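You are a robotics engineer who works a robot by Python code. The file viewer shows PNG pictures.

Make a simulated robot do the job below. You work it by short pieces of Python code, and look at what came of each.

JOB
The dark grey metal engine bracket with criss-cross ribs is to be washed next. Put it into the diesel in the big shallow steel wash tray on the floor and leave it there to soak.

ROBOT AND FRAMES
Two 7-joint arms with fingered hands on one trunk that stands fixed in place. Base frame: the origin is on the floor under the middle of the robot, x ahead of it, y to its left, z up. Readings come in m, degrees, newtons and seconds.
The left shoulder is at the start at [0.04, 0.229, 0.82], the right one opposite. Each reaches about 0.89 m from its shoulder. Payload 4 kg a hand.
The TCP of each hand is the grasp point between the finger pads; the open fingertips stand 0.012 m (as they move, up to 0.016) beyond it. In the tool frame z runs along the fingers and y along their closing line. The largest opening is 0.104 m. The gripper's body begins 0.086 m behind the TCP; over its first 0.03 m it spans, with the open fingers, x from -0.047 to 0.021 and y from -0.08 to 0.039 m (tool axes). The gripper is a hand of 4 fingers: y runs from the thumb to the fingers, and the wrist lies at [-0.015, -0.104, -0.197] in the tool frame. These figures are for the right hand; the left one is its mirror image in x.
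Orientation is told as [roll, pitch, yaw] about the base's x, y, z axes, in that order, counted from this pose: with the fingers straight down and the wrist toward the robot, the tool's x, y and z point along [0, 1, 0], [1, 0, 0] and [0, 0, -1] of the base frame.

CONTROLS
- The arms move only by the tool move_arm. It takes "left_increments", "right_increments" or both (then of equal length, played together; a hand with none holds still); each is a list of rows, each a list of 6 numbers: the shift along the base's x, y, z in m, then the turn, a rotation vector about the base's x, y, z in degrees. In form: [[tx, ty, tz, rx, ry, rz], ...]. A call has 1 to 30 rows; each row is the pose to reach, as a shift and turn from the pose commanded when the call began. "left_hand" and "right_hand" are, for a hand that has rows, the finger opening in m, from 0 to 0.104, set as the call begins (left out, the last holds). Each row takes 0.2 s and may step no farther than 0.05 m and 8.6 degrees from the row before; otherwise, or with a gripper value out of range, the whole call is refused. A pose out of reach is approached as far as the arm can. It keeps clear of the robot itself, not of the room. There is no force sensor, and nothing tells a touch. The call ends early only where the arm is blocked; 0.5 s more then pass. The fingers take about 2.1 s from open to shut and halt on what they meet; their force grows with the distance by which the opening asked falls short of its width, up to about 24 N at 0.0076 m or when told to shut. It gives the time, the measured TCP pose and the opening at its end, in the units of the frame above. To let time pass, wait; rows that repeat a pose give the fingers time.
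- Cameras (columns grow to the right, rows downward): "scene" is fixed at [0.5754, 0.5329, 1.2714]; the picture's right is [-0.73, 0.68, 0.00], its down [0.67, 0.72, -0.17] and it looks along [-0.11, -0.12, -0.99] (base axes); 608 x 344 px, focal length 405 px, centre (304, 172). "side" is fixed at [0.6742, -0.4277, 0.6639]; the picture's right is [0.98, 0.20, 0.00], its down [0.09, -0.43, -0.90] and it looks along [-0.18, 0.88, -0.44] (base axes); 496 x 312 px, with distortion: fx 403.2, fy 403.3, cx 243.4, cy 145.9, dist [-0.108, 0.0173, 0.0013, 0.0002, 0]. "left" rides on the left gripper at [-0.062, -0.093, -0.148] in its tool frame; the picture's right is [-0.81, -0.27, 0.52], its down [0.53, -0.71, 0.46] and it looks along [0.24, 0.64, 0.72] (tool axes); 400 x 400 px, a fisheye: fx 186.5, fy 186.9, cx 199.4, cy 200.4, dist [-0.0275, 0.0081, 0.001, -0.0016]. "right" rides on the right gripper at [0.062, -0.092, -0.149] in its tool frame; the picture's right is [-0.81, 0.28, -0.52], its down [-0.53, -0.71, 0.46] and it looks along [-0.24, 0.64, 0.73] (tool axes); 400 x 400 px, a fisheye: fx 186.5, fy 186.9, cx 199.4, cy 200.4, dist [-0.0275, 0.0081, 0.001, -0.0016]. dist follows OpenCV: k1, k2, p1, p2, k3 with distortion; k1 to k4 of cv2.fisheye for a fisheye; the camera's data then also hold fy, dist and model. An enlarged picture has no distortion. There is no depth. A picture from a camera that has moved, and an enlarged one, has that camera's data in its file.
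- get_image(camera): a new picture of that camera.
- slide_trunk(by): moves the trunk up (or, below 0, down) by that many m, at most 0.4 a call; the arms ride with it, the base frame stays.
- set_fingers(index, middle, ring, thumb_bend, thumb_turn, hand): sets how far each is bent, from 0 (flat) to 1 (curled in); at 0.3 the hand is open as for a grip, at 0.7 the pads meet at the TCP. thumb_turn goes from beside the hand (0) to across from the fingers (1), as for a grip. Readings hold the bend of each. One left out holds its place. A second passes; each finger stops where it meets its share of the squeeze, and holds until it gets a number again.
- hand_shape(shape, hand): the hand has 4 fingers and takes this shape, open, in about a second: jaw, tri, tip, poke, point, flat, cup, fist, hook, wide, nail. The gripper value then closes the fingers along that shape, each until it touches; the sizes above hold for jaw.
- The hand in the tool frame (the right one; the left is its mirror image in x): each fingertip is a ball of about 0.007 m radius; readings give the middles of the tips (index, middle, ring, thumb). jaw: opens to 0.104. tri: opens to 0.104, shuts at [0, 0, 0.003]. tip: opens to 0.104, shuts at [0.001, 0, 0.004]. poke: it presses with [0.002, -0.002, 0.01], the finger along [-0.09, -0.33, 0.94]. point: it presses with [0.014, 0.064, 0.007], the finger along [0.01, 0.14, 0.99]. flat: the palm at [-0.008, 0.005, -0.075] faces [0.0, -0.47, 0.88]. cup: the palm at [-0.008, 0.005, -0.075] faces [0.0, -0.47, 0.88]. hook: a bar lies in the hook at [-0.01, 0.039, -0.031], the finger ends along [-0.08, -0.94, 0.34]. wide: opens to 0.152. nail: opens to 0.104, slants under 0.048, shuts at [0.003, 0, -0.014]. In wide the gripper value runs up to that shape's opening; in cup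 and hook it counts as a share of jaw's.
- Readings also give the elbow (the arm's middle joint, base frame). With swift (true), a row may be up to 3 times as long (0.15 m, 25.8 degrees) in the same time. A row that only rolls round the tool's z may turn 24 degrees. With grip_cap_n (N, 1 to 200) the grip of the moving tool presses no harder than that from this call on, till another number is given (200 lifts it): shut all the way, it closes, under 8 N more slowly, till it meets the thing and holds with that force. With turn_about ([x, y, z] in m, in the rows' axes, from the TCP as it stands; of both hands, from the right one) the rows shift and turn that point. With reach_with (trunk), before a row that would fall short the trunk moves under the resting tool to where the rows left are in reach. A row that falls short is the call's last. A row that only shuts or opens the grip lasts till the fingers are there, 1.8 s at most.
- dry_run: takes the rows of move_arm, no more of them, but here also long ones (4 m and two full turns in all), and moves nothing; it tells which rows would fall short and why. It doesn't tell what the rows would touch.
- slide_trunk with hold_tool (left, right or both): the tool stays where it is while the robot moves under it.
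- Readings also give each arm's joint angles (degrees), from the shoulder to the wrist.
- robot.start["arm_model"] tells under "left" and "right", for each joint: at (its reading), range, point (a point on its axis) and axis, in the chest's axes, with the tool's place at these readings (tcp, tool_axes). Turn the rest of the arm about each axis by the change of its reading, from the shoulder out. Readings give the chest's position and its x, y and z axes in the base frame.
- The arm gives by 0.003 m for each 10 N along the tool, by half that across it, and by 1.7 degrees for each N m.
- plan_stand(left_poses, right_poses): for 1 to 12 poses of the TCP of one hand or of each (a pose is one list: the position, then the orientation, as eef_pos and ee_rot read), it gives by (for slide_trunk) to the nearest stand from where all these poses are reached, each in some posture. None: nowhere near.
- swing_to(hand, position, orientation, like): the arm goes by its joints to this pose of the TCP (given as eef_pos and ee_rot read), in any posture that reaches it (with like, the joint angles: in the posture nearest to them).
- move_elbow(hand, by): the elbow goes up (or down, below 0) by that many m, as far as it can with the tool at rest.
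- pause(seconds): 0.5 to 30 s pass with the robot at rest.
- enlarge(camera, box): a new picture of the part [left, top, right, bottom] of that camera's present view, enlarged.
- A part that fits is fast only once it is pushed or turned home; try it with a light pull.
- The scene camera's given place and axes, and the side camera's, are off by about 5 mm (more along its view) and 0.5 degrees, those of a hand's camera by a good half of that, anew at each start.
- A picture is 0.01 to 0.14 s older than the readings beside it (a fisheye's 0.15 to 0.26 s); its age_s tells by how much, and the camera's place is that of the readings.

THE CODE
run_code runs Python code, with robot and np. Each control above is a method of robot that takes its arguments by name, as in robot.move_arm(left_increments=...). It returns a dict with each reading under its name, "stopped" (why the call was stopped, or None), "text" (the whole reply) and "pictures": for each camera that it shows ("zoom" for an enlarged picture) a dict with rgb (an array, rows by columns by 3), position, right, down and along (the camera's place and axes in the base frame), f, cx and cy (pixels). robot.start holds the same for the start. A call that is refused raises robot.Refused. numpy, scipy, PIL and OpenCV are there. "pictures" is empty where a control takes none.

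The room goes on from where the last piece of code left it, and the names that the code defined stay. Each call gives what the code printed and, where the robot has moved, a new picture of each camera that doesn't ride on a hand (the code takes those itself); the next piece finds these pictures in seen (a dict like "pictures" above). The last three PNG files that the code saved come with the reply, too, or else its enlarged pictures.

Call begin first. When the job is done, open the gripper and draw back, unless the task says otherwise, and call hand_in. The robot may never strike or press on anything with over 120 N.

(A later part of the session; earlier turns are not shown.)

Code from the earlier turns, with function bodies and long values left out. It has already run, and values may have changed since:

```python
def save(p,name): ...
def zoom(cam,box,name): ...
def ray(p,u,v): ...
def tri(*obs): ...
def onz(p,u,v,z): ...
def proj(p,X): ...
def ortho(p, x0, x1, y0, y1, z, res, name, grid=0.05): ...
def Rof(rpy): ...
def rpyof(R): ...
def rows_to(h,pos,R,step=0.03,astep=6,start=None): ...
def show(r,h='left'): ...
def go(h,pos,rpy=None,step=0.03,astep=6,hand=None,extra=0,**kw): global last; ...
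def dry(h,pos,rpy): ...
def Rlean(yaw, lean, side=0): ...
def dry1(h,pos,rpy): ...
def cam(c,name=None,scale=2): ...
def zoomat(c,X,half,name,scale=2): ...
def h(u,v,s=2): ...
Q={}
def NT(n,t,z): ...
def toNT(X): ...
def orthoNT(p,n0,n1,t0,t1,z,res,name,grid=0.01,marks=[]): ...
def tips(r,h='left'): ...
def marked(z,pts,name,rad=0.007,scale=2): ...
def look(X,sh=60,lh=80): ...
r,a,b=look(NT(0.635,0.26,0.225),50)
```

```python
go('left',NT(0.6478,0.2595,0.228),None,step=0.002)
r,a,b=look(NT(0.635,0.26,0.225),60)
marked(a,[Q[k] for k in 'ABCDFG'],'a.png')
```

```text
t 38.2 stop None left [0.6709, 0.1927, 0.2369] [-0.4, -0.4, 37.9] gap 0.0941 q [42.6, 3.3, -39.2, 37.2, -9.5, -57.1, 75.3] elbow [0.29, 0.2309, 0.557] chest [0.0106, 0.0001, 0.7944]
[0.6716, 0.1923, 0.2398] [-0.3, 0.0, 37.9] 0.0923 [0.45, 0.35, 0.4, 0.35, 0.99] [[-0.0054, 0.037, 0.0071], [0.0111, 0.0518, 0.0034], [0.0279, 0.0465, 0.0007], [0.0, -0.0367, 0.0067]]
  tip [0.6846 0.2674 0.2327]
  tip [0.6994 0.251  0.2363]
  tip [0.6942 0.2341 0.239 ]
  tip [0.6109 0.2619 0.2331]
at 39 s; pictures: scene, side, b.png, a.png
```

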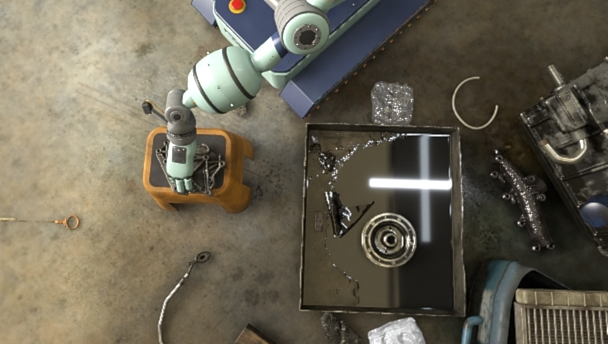

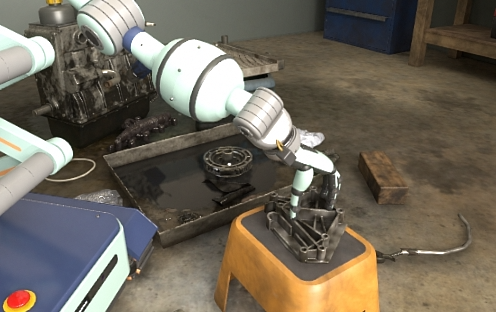

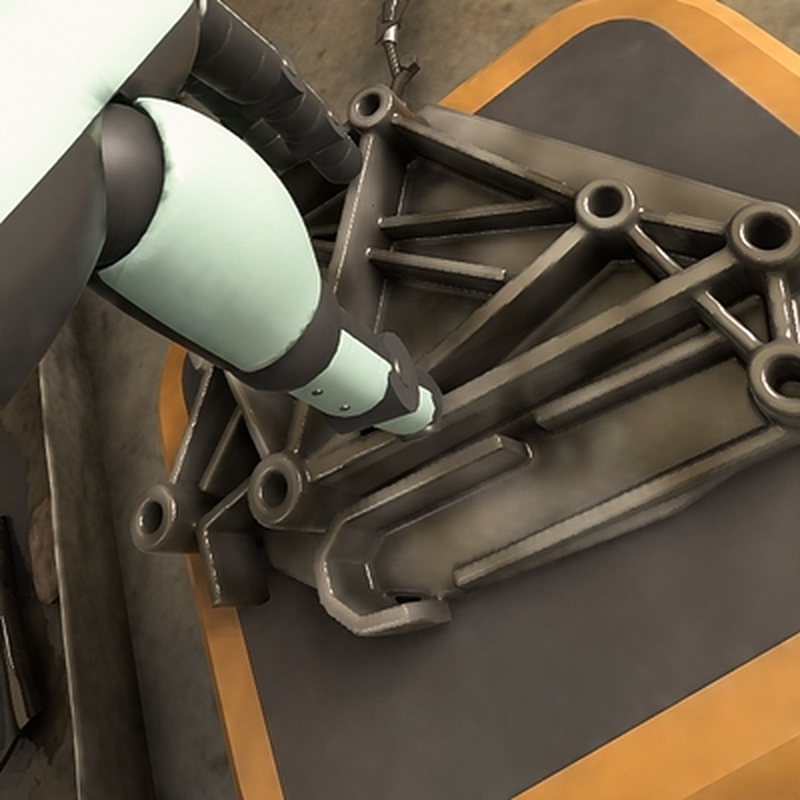

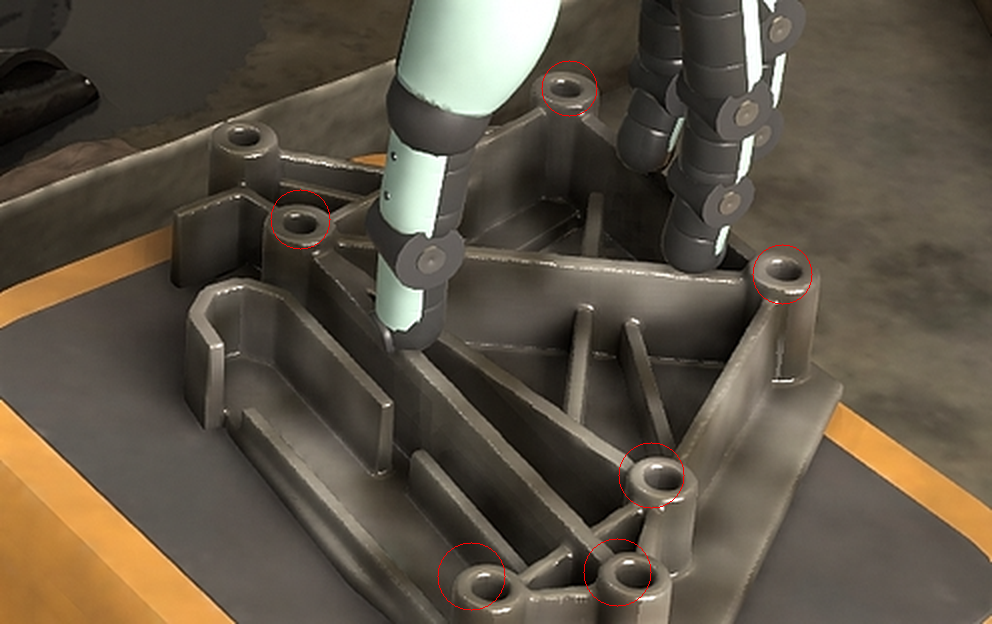

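```python
go('left',NT(0.6478,0.2595,0.30),None,step=0.015,hand=0.085)
r=robot.hand_shape(shape='jaw',hand='left')
r=go('left',[0.65,0.21,0.31],[0,0,3],hand=0.04,extra=3);print(r['left_finger_gap'],r['left_bend'],r['left_fingertips'])
r=robot.pause(seconds=0.5)
z=zoomat('side',[0.65,0.21,0.335],60,None);marked(z,tips(r),'a.png')
L4z=zoomat('left',[0.66,0.19,0.22],75,'b.png')
r=go('left',[0.65,0.21,0.31],[0,0,3],hand=0.012,extra=5);print(r['left_finger_gap'],r['left_bend'],r['left_fingertips'])
r=robot.pause(seconds=0.5)
z=zoomat('side',[0.65,0.21,0.335],60,None);marked(z,tips(r),'c.png')
```

```text
t 40.3 stop None left [0.6687, 0.1947, 0.2998] [0.0, -0.3, 38.0] gap 0.0864 q [39.8, 8.1, -36.9, 56.4, -6.9, -71.0, 69.7] elbow [0.279, 0.2579, 0.5452] chest [0.0102, 0.0005, 0.7938]
t 43.1 stop None left [0.6493, 0.2116, 0.3121] [0.2, -0.1, 2.9] gap 0.04 q [35.3, 23.0, -40.8, 71.9, 16.8, -57.0, 36.2] elbow [0.2472, 0.3472, 0.543] chest [0.0111, -0.0005, 0.7958]
0.04 [0.55, 0.55, 0.55, 0.54, 1.0] [[-0.0062, 0.0269, 0.0045], [0.0109, 0.0271, 0.0041], [0.0273, 0.027, 0.0006], [0.0005, -0.0281, 0.0021]]
t 46.0 stop None left [0.6493, 0.2116, 0.3121] [0.2, -0.2, 3.1] gap 0.0106 q [35.3, 23.0, -40.8, 71.9, 16.8, -57.0, 36.2] elbow [0.2472, 0.3472, 0.543] chest [0.0111, -0.0005, 0.7958]
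0.0106 [0.65, 0.65, 0.65, 0.66, 1.0] [[-0.0067, 0.0126, 0.0044], [0.0109, 0.0136, 0.0047], [0.0279, 0.0139, 0.0], [-0.001, -0.0136, 0.0028]]
at 47 s; pictures: scene, side, a.png, b.png, c.png
```

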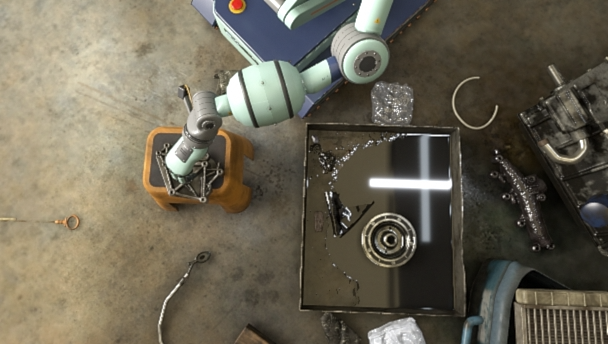

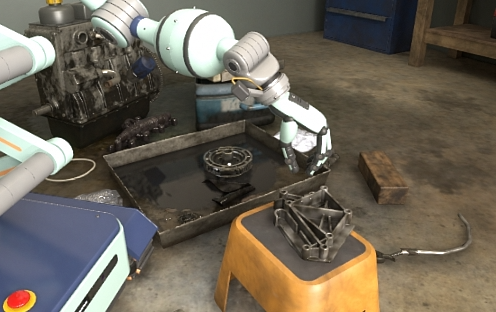

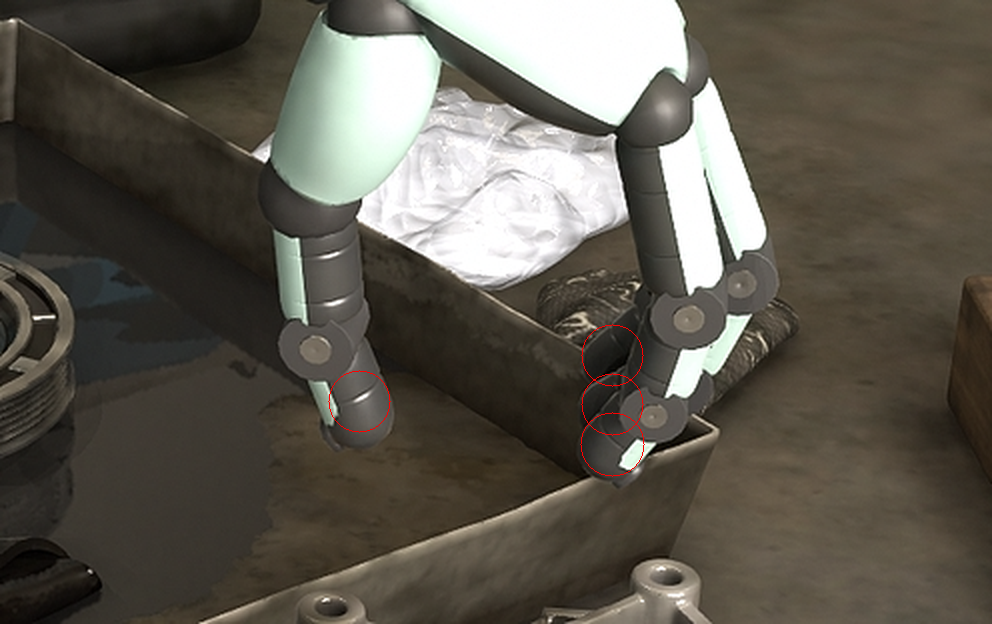

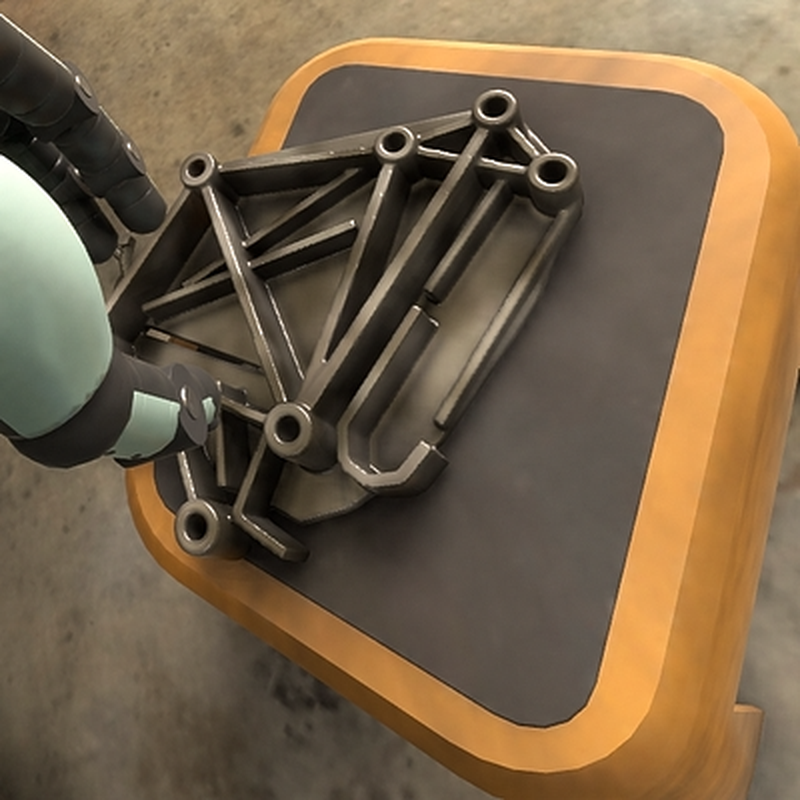

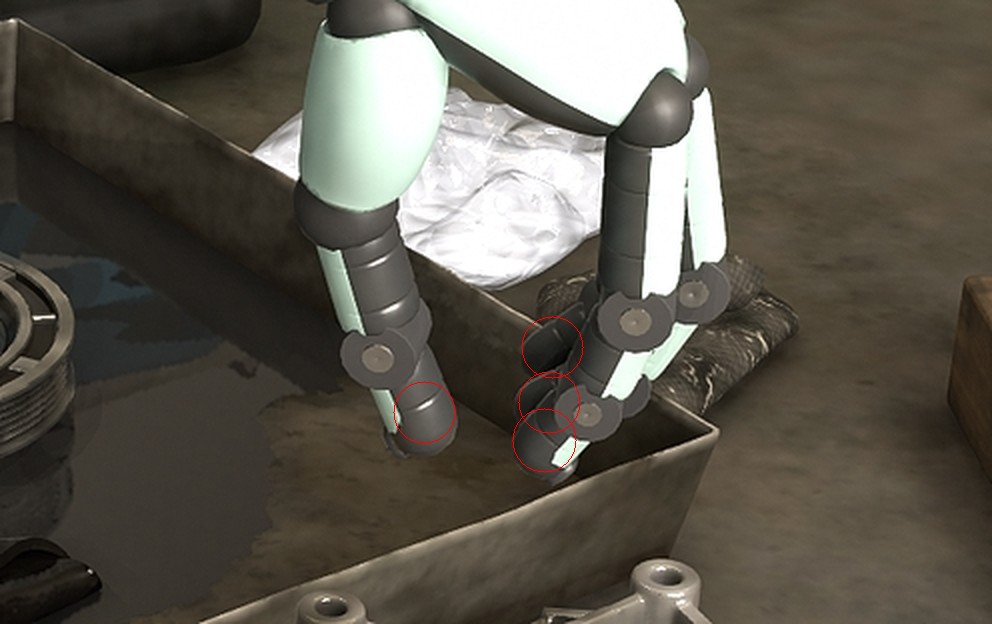

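```python
Q['E']=np.array([0.596,0.2414,0.2299])
P4=dict(A=(552,170),B=(497,105),C=(396,143),D=(287,428),E=(196,526),F=(199,167))
Qn={k:onz(L4z,*h(*P4[k]),Q[k][2]) for k in P4}
def fit2(Q,Qn):
    ks=list(Qn);a=np.array([Q[k][:2] for k in ks]);b=np.array([Qn[k][:2] for k in ks])
    ca,cb=a.mean(0),b.mean(0);H=(a-ca).T@(b-cb);ang=np.arctan2(H[0,1]-H[1,0],H[0,0]+H[1,1])
    R=np.array([[np.cos(ang),-np.sin(ang)],[np.sin(ang),np.cos(ang)]]);t=cb-R@ca
    print('ang',np.degrees(ang),'shift',cb-ca,'res',np.linalg.norm(a@R.T+t-b,axis=1));return R,t
Rb,tb=fit2(Q,Qn)
for k in Qn: print(k,Qn[k],toNT(Qn[k]))
go('left',[0.60,0.29,0.33],[0,0,25],step=0.02)
robot.pause(seconds=0.5)
zb2=robot.enlarge(camera='scene',box=[140,122,250,212])['pictures']['zoom']
ortho(zb2,0.55,0.80,0.04,0.34,0.226,0.0003,'o1.png',0.02)
L5z=zoomat('left',[0.67,0.2,0.22],65,'b.png')
zs2=zoomat('side',[0.67,0.2,0.22],55,'a.png')
```

```text
ang -3.925073090105735 shift [0.011 0.005] res [0.0009 0.0004 0.001  0.0004 0.0007 0.0007]
A [0.6695 0.1008 0.2246] [0.5896 0.3327 0.2246]
B [0.6981 0.1021 0.2274] [0.613  0.3493 0.2274]
C [0.7051 0.1363 0.2259] [0.6395 0.3267 0.2259]
D [0.6279 0.2096 0.2337] [0.6238 0.2214 0.2337]
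E [0.613  0.2504 0.2299] [0.6372 0.1801 0.2299]
F [0.7378 0.2068 0.2302] [0.7087 0.2913 0.2302]
t 48.3 stop None left [0.5998, 0.2893, 0.3309] [-0.2, -0.1, 24.6] gap 0.0106 q [26.1, 29.2, -32.6, 86.7, 7.5, -71.5, 54.9] elbow [0.1991, 0.3817, 0.5312] chest [0.011, -0.0005, 0.7958]
at 49 s; pictures: scene, side, o1.png, b.png, a.png
```

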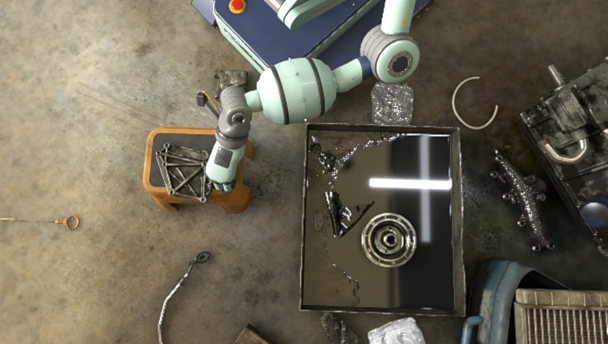

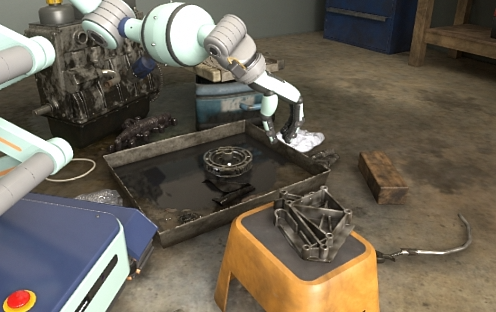

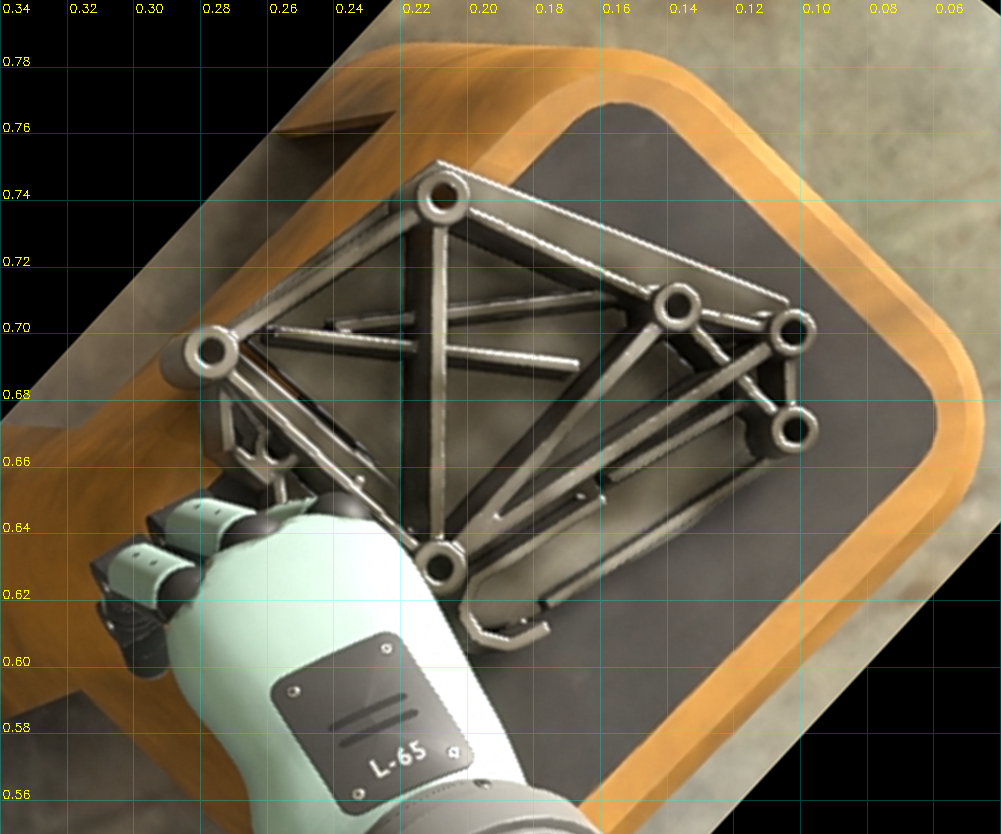

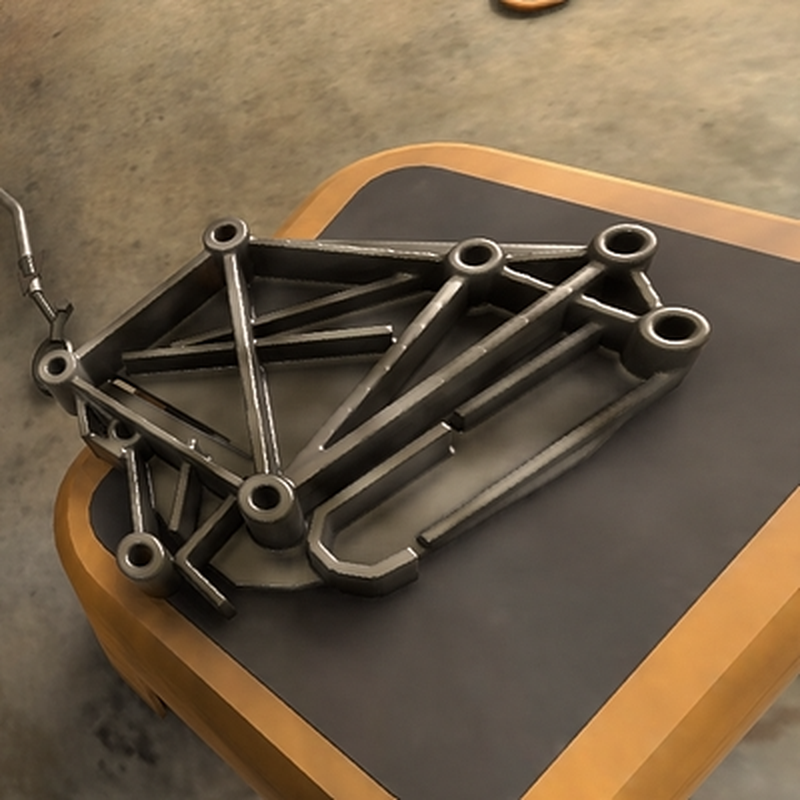

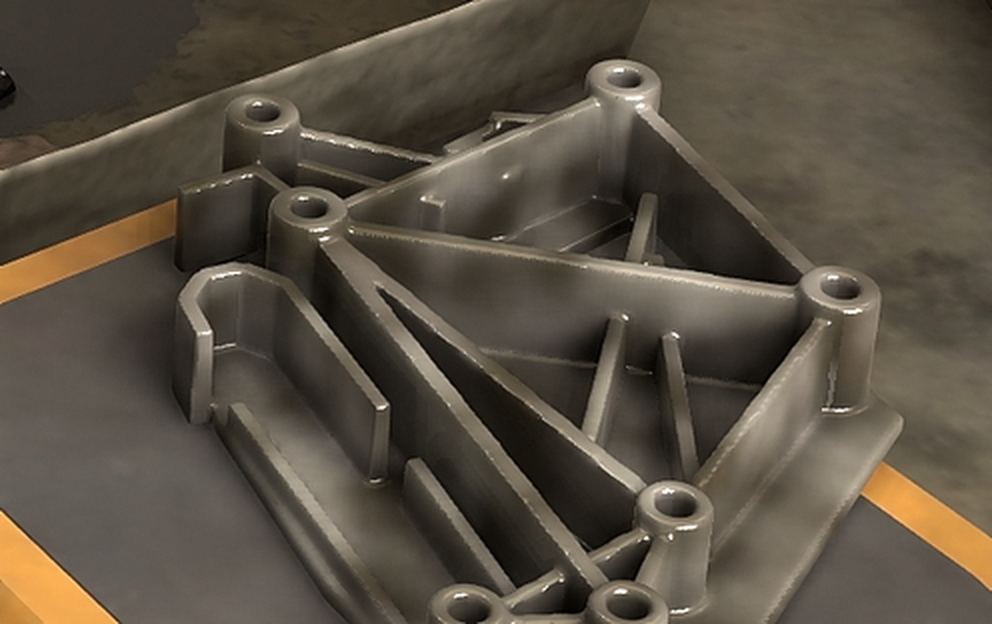

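```python
go('left',[0.65,0.21,0.32],[0,0,3],step=0.02)
r=robot.hand_shape(shape='tri',hand='left');print(r['left_finger_gap'],r['left_bend'],r['left_fingertips'])
r=go('left',[0.65,0.21,0.32],[0,0,3],hand=0.036,extra=8);print(r['left_finger_gap'],r['left_bend'],r['left_fingertips'])
r=robot.pause(seconds=0.5);print(r['left_finger_gap'],r['left_bend'],r['left_fingertips'])
z=zoomat('side',[0.65,0.21,0.345],60,None);marked(z,tips(r),'a.png')
z=zoomat('right',[0.65,0.21,0.345],35,None);marked(z,tips(r),'b.png')
z=zoomat('left',[0.65,0.21,0.32],80,None);marked(z,tips(r),'c.png')
```

```text
t 50.5 stop None left [0.6486, 0.2105, 0.3192] [0.0, -0.1, 2.8] gap 0.0106 q [35.4, 23.2, -40.3, 73.3, 17.1, -58.3, 36.0] elbow [0.248, 0.3452, 0.5454] chest [0.0101, -0.0005, 0.7958]
0.0968 [0.31, 0.31, 0.93, 0.35, 0.98] [[-0.0093, 0.055, 0.0042], [0.0091, 0.0574, 0.0047], [0.0245, -0.0071, -0.0509], [-0.0004, -0.0581, 0.0022]]
t 54.7 stop None left [0.6486, 0.2106, 0.3193] [0.2, -0.2, 3.0] gap 0.0349 q [35.5, 23.2, -40.3, 73.3, 17.1, -58.4, 36.0] elbow [0.2463, 0.347, 0.5438] chest [0.0101, -0.0005, 0.7958]
0.0349 [0.57, 0.57, 0.95, 0.57, 1.0] [[-0.0083, 0.0237, 0.0042], [0.0089, 0.0256, 0.0041], [0.025, -0.0068, -0.0565], [0.0005, -0.0258, 0.0028]]
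0.0349 [0.57, 0.57, 0.95, 0.57, 1.0] [[-0.0083, 0.0237, 0.0042], [0.0089, 0.0256, 0.0041], [0.025, -0.0068, -0.0565], [0.0005, -0.0258, 0.0028]]
at 55 s; pictures: scene, side, a.png, b.png, c.png
```

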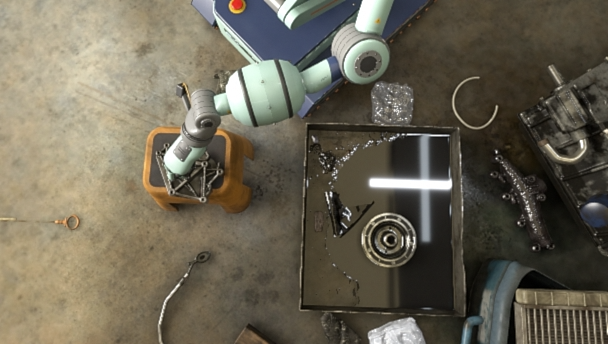

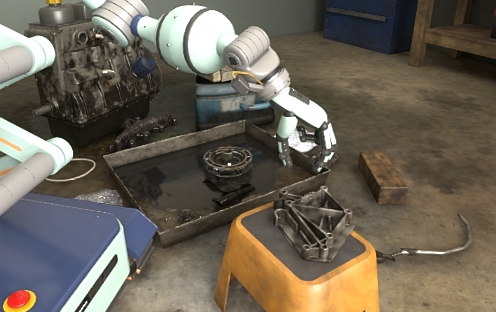

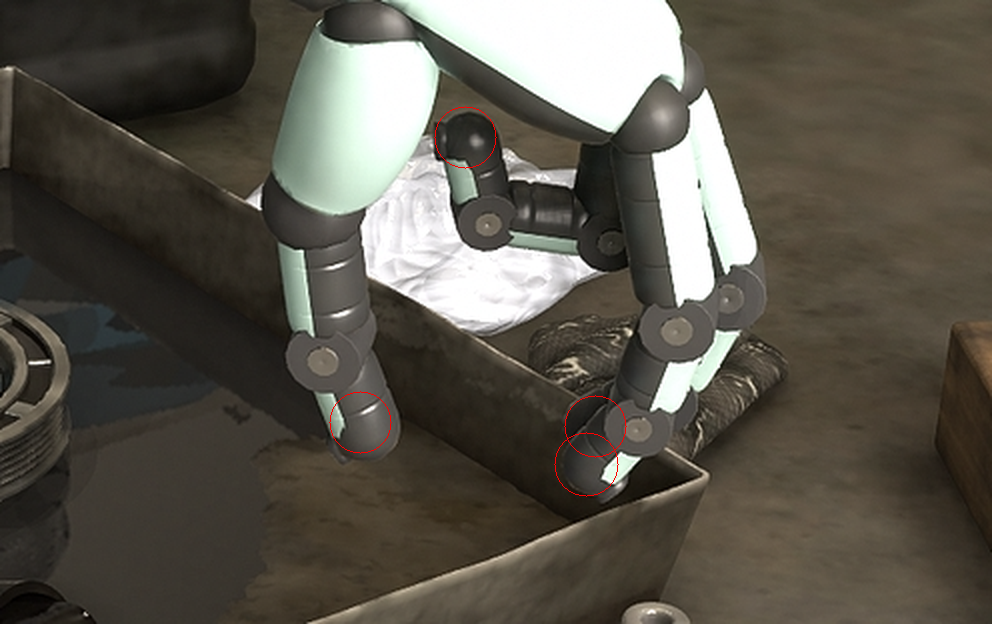

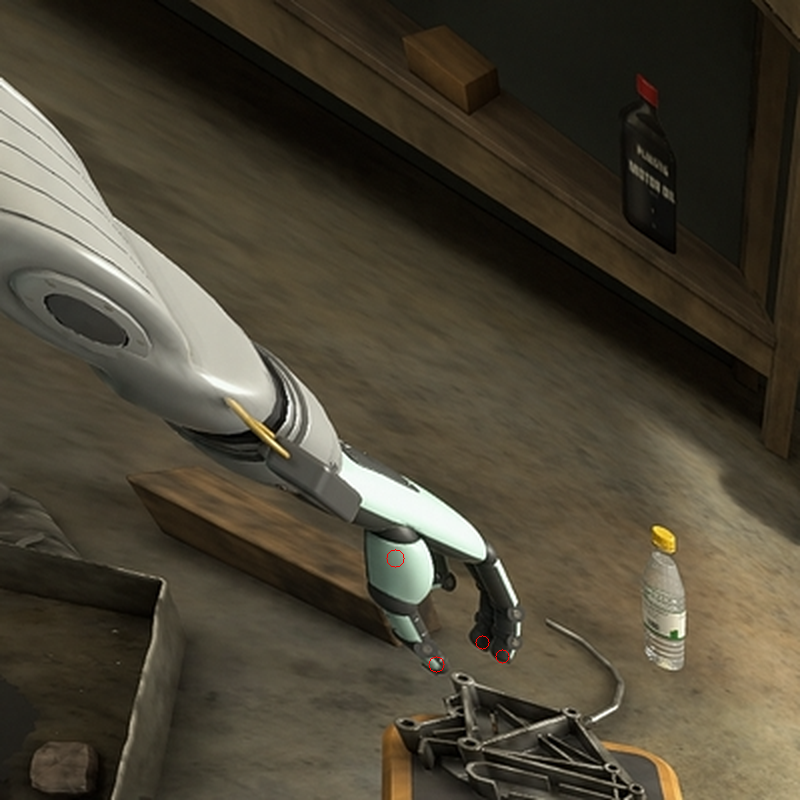

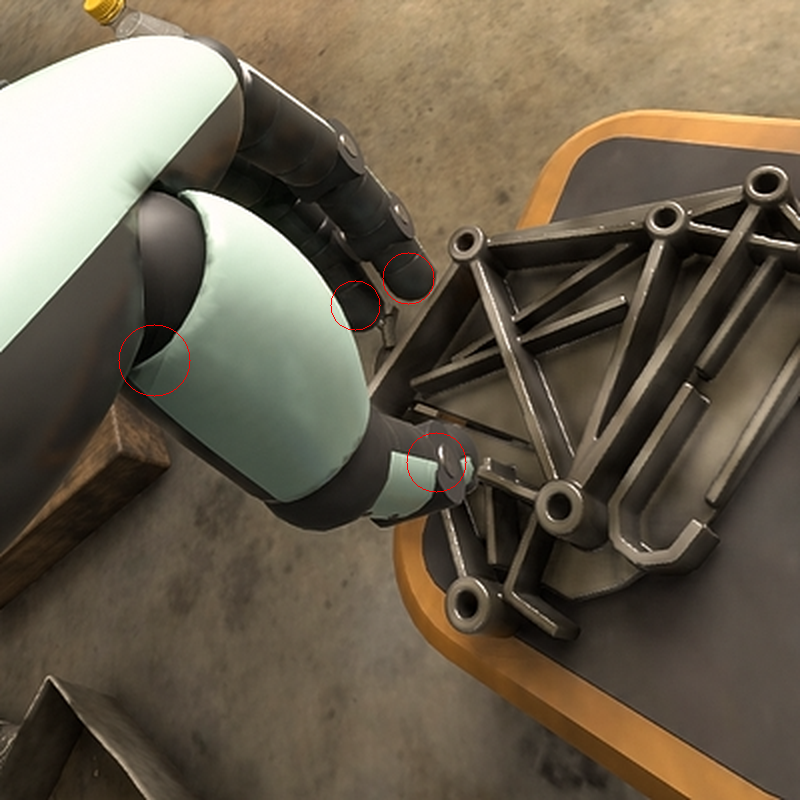

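```python
P5=dict(A=(674,326),B=(624,240),C=(476,254),D=(265,497),E=(140,555),F=(226,233),G=(57,364))
P6=dict(A=(467,604),B=(627,600),C=(674,503),D=(308,207),E=(262,112),F=(841,286),G=(623,78))
Qn={}
for k in P5:
    obs=[(L5z,*h(*P5[k])),(zs2,*h(*P6[k]))]+([(L4z,*h(*P4[k]))] if k in P4 else [])
    Qn[k],e=tri(*obs);print(k,Qn[k],e)
Rb,tb=fit2(Q,Qn)
angb=np.degrees(np.arctan2(Rb[1,0],Rb[0,0]))
def B(n,t,z):
    X=NT(n,t,z);return np.r_[Rb@X[:2]+tb,z]
def toB(X): return toNT(np.r_[Rb.T@(X[:2]-tb),X[2]])
def look(X,sh=60,lh=80,wait=0.5):
    r=robot.pause(seconds=wait)
    print(r['left_eef_pos'],'tcpB',toB(np.array(r['left_eef_pos'])),r['left_ee_rot'],r['left_finger_gap'],r['left_bend'],r['left_fingertips'])
    for T_ in tips(r): print('  tip',toB(T_))
    a=zoomat('side',X,sh,'a.png'); b=zoomat('left',X,lh,'b.png')
    return r,a,b
Rg=Rlean(38+angb+1.5,7)
print(dry1('left',B(0.608,0.2665,0.218),Rg))
go('left',B(0.608,0.2665,0.275),Rg,step=0.015,astep=5)
go('left',B(0.608,0.2665,0.25),Rg,step=0.008)
r,a,b=look(B(0.62,0.265,0.235),55)
marked(b,[Qn[k] for k in 'ABCDEFG']+list(tips(r)),'b.png')
```

```text
A [0.6703 0.1016 0.2237] [0.0015, 0.0006, 0.001]
B [0.6989 0.1036 0.2277] [0.0019, 0.0004, 0.0017]
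C [0.707  0.1372 0.2249] [0.0016, 0.0002, 0.0015]
D [0.6285 0.2107 0.2333] [0.0011, 0.0003, 0.001]
E [0.6138 0.2517 0.2293] [0.0009, 0.0002, 0.0011]
F [0.7391 0.2084 0.23  ] [0.0012, 0.0005, 0.0016]
G [0.6931 0.2782 0.2328] [0.0006, 0.0006]
ang -3.9536683502493846 shift [0.0132 0.0062] res [0.0005 0.0001 0.0002 0.0006 0.0006 0.0004 0.0012]
every row is in reach
t 57.0 stop None left [0.6557, 0.1719, 0.2772] [0.0, -7.3, 35.6] gap 0.0347 q [34.6, 5.9, -38.6, 57.9, -18.3, -67.3, 75.5] elbow [0.2576, 0.247, 0.5302] chest [0.0101, -0.0006, 0.7958]
t 58.3 stop None left [0.6545, 0.1745, 0.2499] [-0.1, -7.2, 35.5] gap 0.0347 q [35.2, 4.4, -39.0, 51.1, -19.9, -62.4, 78.1] elbow [0.2553, 0.2368, 0.5288] chest [0.0101, -0.0005, 0.7958]
[0.6544, 0.1743, 0.2498] tcpB [0.6083 0.2641 0.2498] [-0.1, -7.2, 35.5] 0.0347 [0.57, 0.56, 0.95, 0.57, 1.0] [[-0.0083, 0.0237, 0.0042], [0.0089, 0.0256, 0.0041], [0.025, -0.0068, -0.0565], [0.0005, -0.0258, 0.0028]]
  tip [0.6325 0.2718 0.2486]
  tip [0.634  0.2545 0.2489]
  tip [0.5938 0.2393 0.305 ]
  tip [0.583  0.2642 0.2438]
at 59 s; pictures: scene, side, a.png, b.png
```

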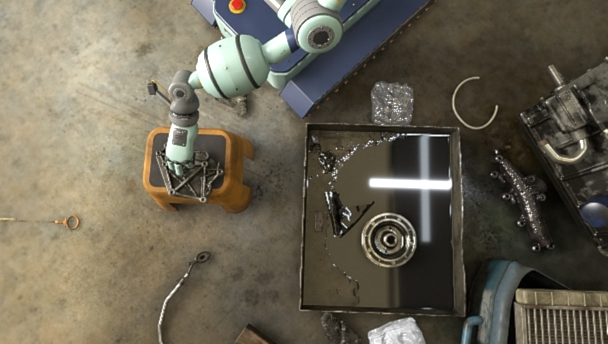

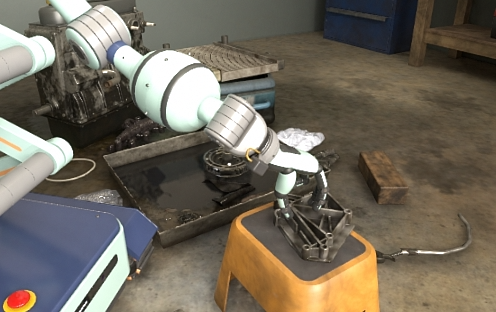

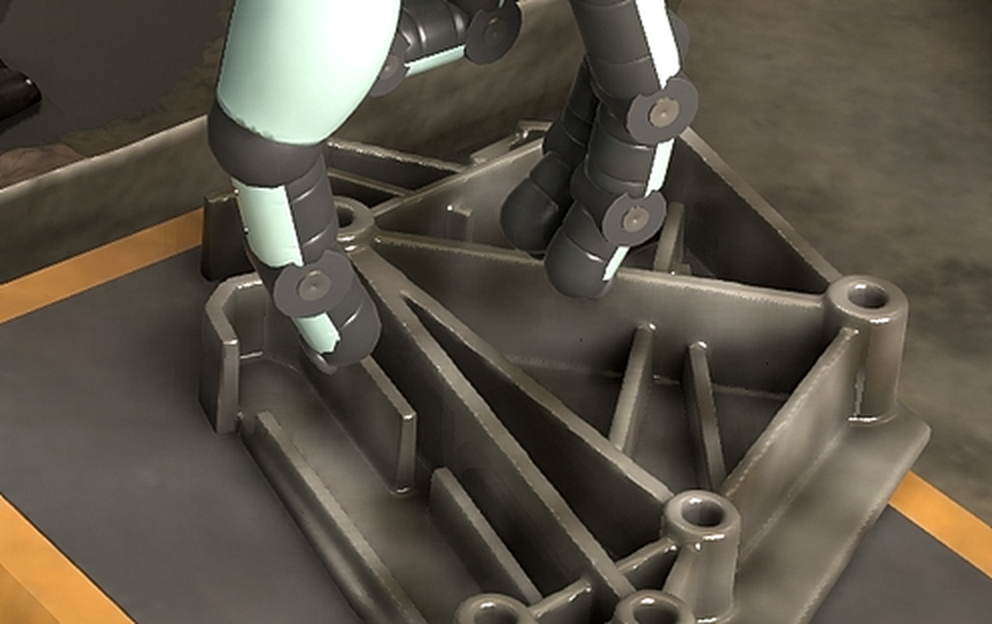

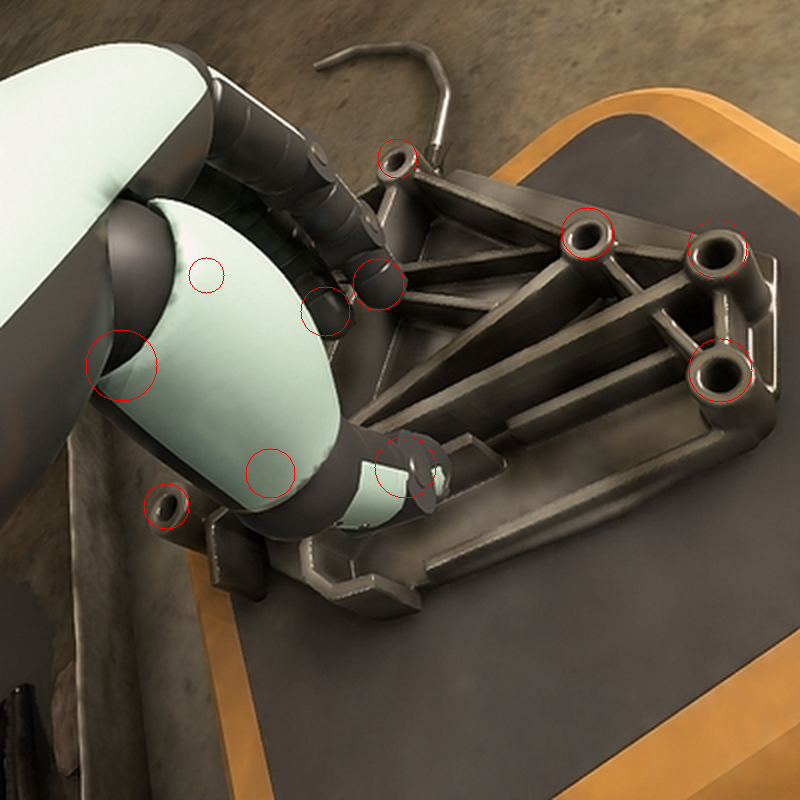

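```python
Rg=Rlean(38+angb+1.5,3)
go('left',B(0.608,0.268,0.243),Rg,step=0.004,astep=2)
go('left',B(0.608,0.268,0.225),Rg,step=0.003)
r,a,b=look(B(0.62,0.265,0.225),45)
marked(a,[Qn[k] for k in 'ABCDEFG'],'a.png')
```

```text
t 59.6 stop None left [0.6573, 0.1702, 0.2429] [-0.2, -3.1, 35.5] gap 0.0347 q [37.1, 3.2, -37.3, 47.1, -15.7, -61.0, 75.0] elbow [0.2658, 0.2295, 0.5343] chest [0.0101, -0.0005, 0.7958]
t 61.1 stop None left [0.6559, 0.1691, 0.2251] [0.1, -3.1, 35.5] gap 0.0347 q [38.1, 1.7, -37.8, 41.3, -17.1, -57.4, 77.0] elbow [0.2725, 0.2225, 0.5431] chest [0.0101, -0.0006, 0.7958]
[0.6558, 0.169, 0.2252] tcpB [0.6065 0.2692 0.2252] [0.1, -3.1, 35.5] 0.0347 [0.57, 0.56, 0.95, 0.57, 1.0] [[-0.0083, 0.0237, 0.0042], [0.0089, 0.0256, 0.0041], [0.025, -0.0068, -0.0565], [0.0005, -0.0258, 0.0028]]
  tip [0.6306 0.2769 0.2223]
  tip [0.632  0.2597 0.2225]
  tip [0.596  0.2446 0.2813]
  tip [0.5809 0.2694 0.221 ]
at 62 s; pictures: scene, side, b.png, a.png
```

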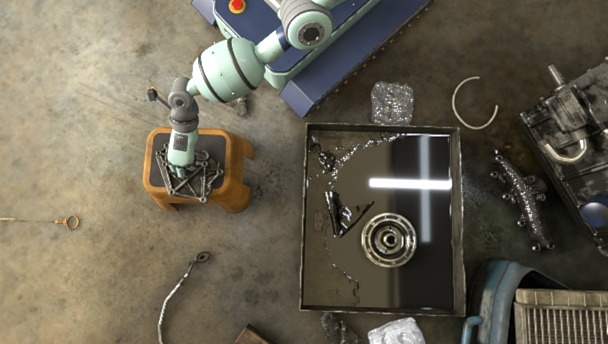

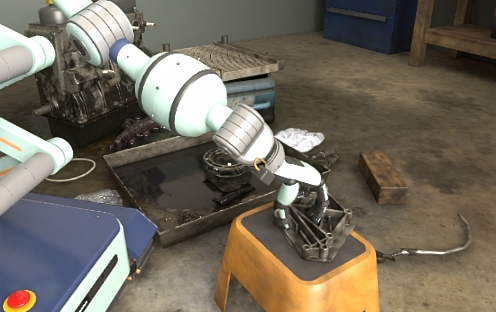

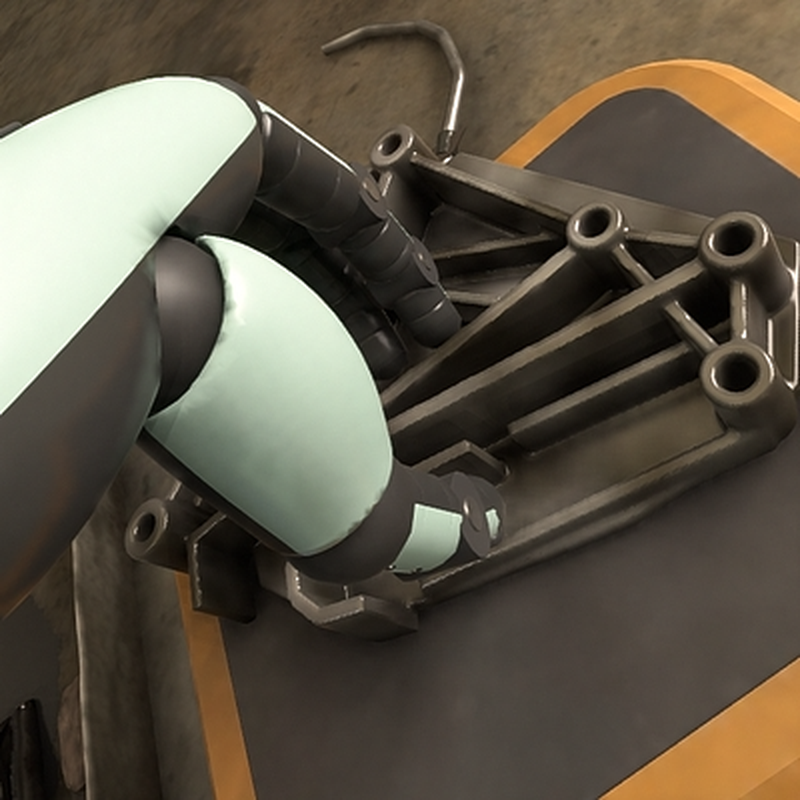

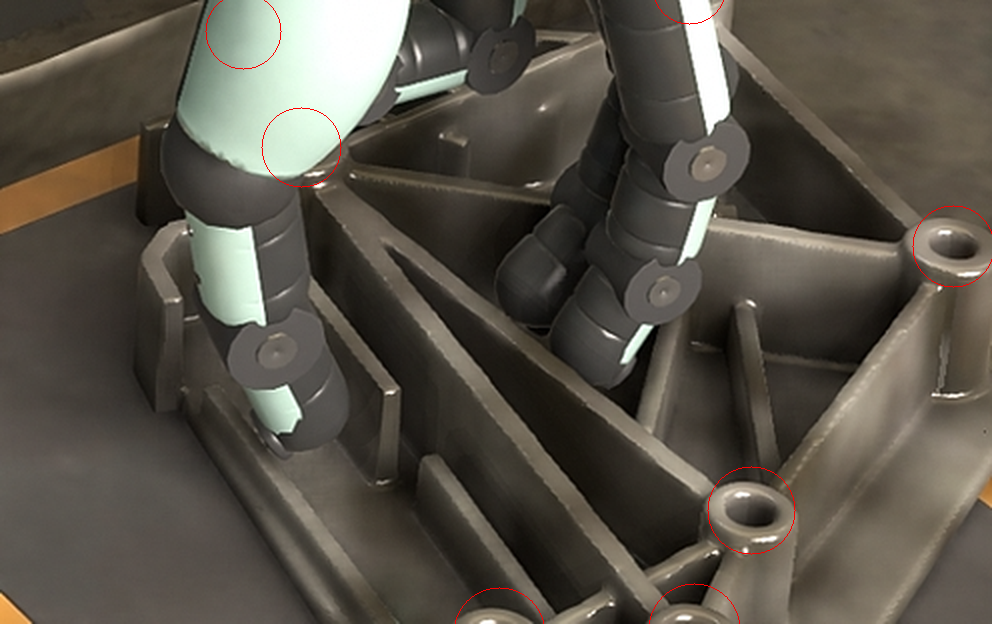

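```python
go('left',B(0.609,0.266,0.224),Rg,step=0.001,hand=0.031,extra=2)
go('left',B(0.609,0.266,0.2185),Rg,step=0.0015)
r,a,b=look(B(0.62,0.265,0.225),45)
marked(a,[Qn[k] for k in 'ABCDEFG'],'a.png')
```

```text
t 62.8 stop None left [0.655, 0.1713, 0.2252] [0.1, -3.1, 35.5] gap 0.0314 q [37.8, 2.0, -37.7, 41.7, -17.0, -57.4, 76.9] elbow [0.2705, 0.2241, 0.5366] chest [0.0101, -0.0005, 0.7958]
t 64.1 stop None left [0.6549, 0.1729, 0.2192] [0.1, -3.2, 35.5] gap 0.0304 q [38.3, 1.5, -37.8, 39.4, -17.5, -55.9, 77.7] elbow [0.2707, 0.2181, 0.5411] chest [0.01, -0.0006, 0.7958]
[0.6548, 0.1729, 0.2191] tcpB [0.6078 0.2655 0.2191] [0.1, -3.1, 35.5] 0.0309 [0.58, 0.58, 0.95, 0.58, 1.0] [[-0.0086, 0.0234, 0.0037], [0.0092, 0.022, 0.0046], [0.025, -0.0068, -0.0565], [0.0, -0.0227, 0.0024]]
  tip [0.6316 0.2734 0.2167]
  tip [0.6298 0.2557 0.2157]
  tip [0.5974 0.2408 0.2752]
  tip [0.5853 0.266  0.2155]
at 65 s; pictures: scene, side, b.png, a.png
```

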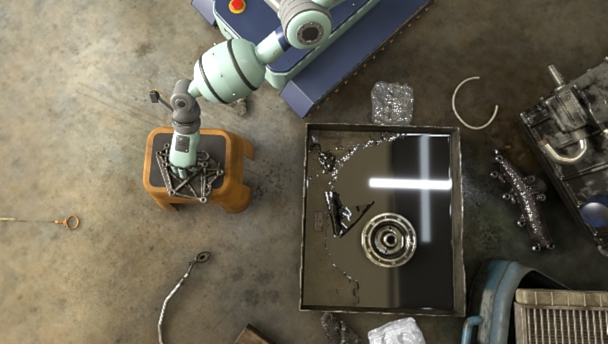

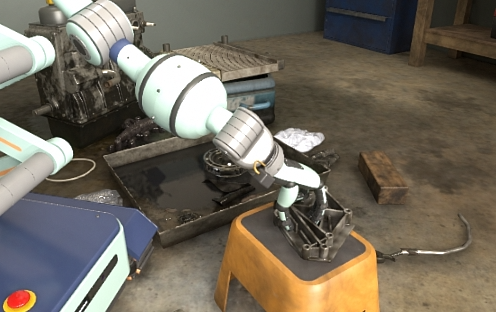

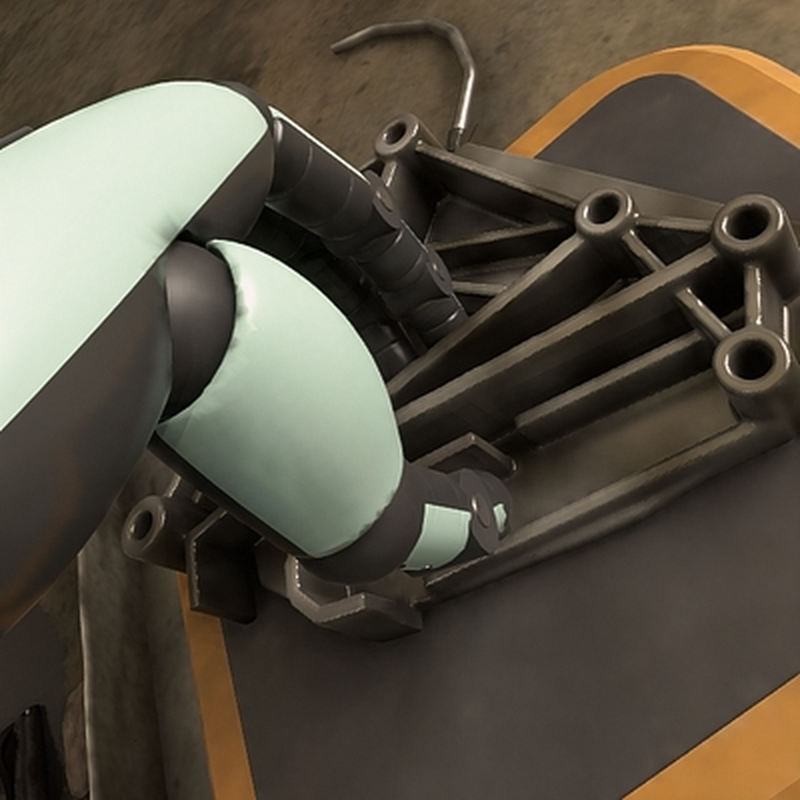

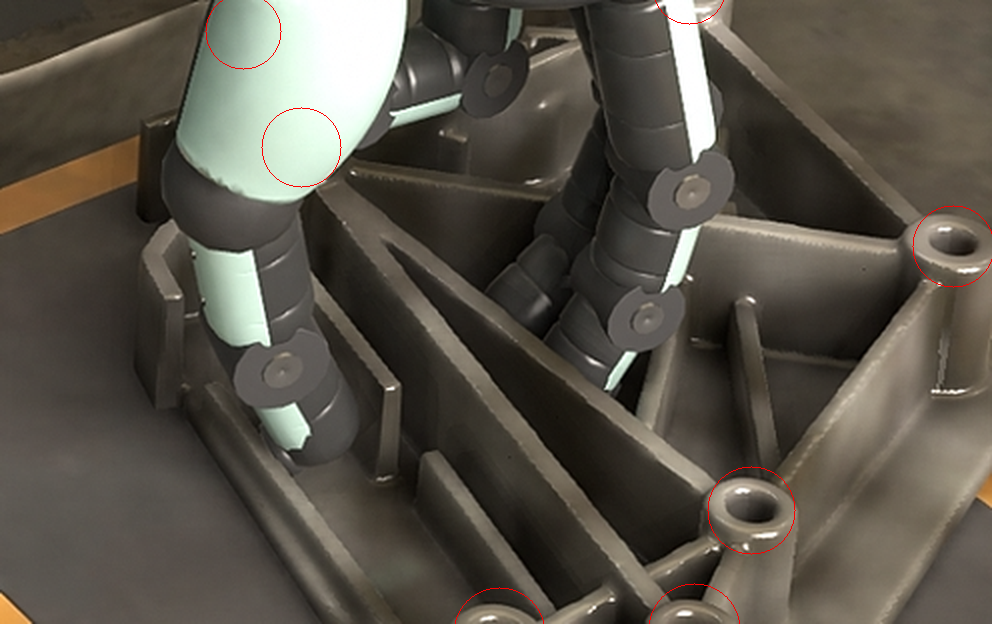

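```python
go('left',B(0.609,0.266,0.2185),Rg,hand=0.0,extra=7)
r,a,b=look(B(0.62,0.265,0.225),45,wait=1.0)
marked(a,[Qn[k] for k in 'ABCDEFG'],'a.png')
Lg=cam('left');rg=r
```

```text
t 66.3 stop None left [0.6545, 0.1733, 0.2194] [0.2, -3.3, 35.6] gap 0.0171 q [38.1, 1.6, -37.8, 39.7, -17.5, -56.0, 77.7] elbow [0.2711, 0.2217, 0.5405] chest [0.01, -0.0005, 0.7958]
[0.6544, 0.1731, 0.219] tcpB [0.6076 0.2651 0.219 ] [0.1, -3.4, 35.7] 0.0158 [0.63, 0.65, 1.0, 0.63, 1.0] [[-0.0075, 0.0161, 0.0044], [0.0096, 0.0142, 0.0043], [0.0252, -0.0046, -0.0658], [-0.0012, -0.015, 0.0014]]
  tip [0.6242 0.2721 0.2155]
  tip [0.6218 0.255  0.2156]
  tip [0.5984 0.2402 0.2845]
  tip [0.5928 0.2667 0.2167]
at 67 s; pictures: scene, side, b.png, a.png
```

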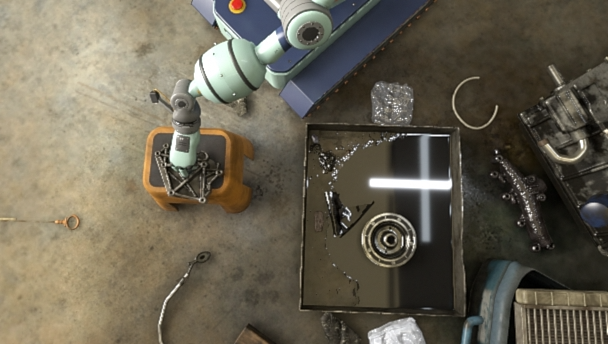

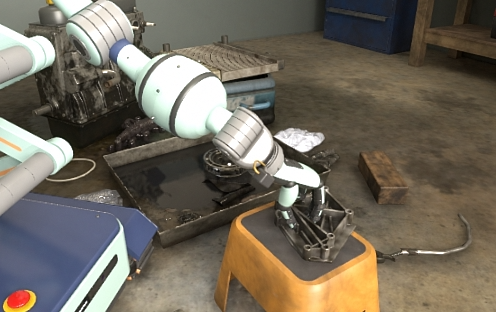

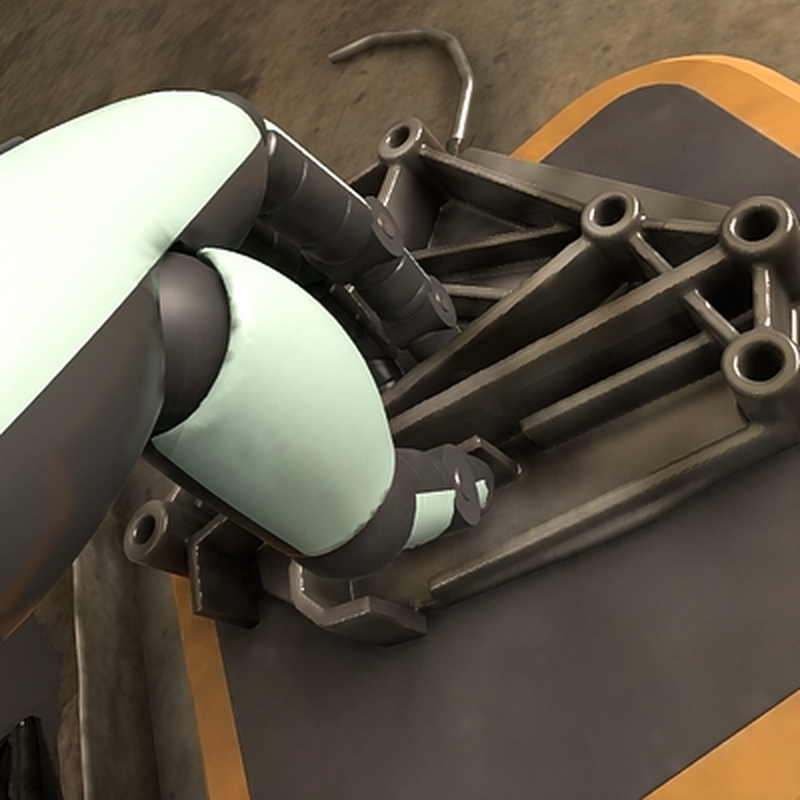

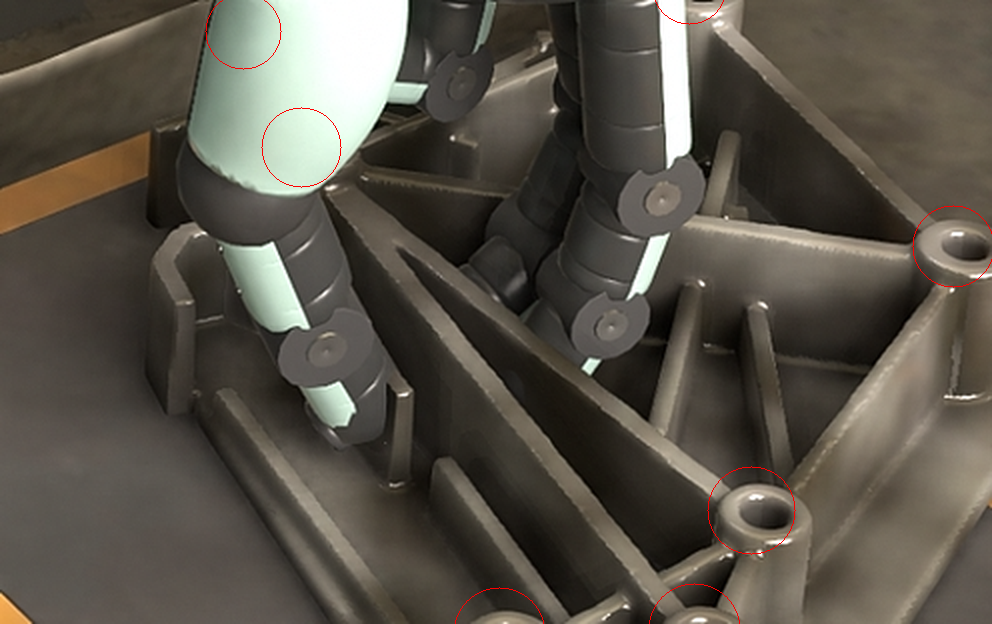

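```python
go('left',B(0.609,0.266,0.229),Rg,step=0.0015)
r,a,b=look(B(0.63,0.265,0.225),62,wait=1.0)
marked(a,[Qn[k] for k in 'ABCDEFG']+list(tips(r)),'a.png')
```

```text
t 69.4 stop None left [0.6549, 0.1729, 0.228] [0.1, -3.3, 35.5] gap 0.0143 q [37.5, 2.4, -37.4, 43.0, -16.9, -58.1, 76.3] elbow [0.2674, 0.2255, 0.5355] chest [0.0103, -0.0004, 0.7958]
[0.6556, 0.1742, 0.2299] tcpB [0.6092 0.2648 0.2299] [0.2, -3.4, 35.4] 0.017 [0.64, 0.66, 1.0, 0.63, 1.0] [[-0.0093, 0.016, 0.003], [0.0105, 0.013, 0.0033], [0.0248, -0.0037, -0.066], [-0.0025, -0.014, 0.0024]]
  tip [0.6256 0.2737 0.2278]
  tip [0.6221 0.254  0.2274]
  tip [0.601  0.2404 0.2957]
  tip [0.5955 0.2676 0.2267]
at 70 s; pictures: scene, side, b.png, a.png
```

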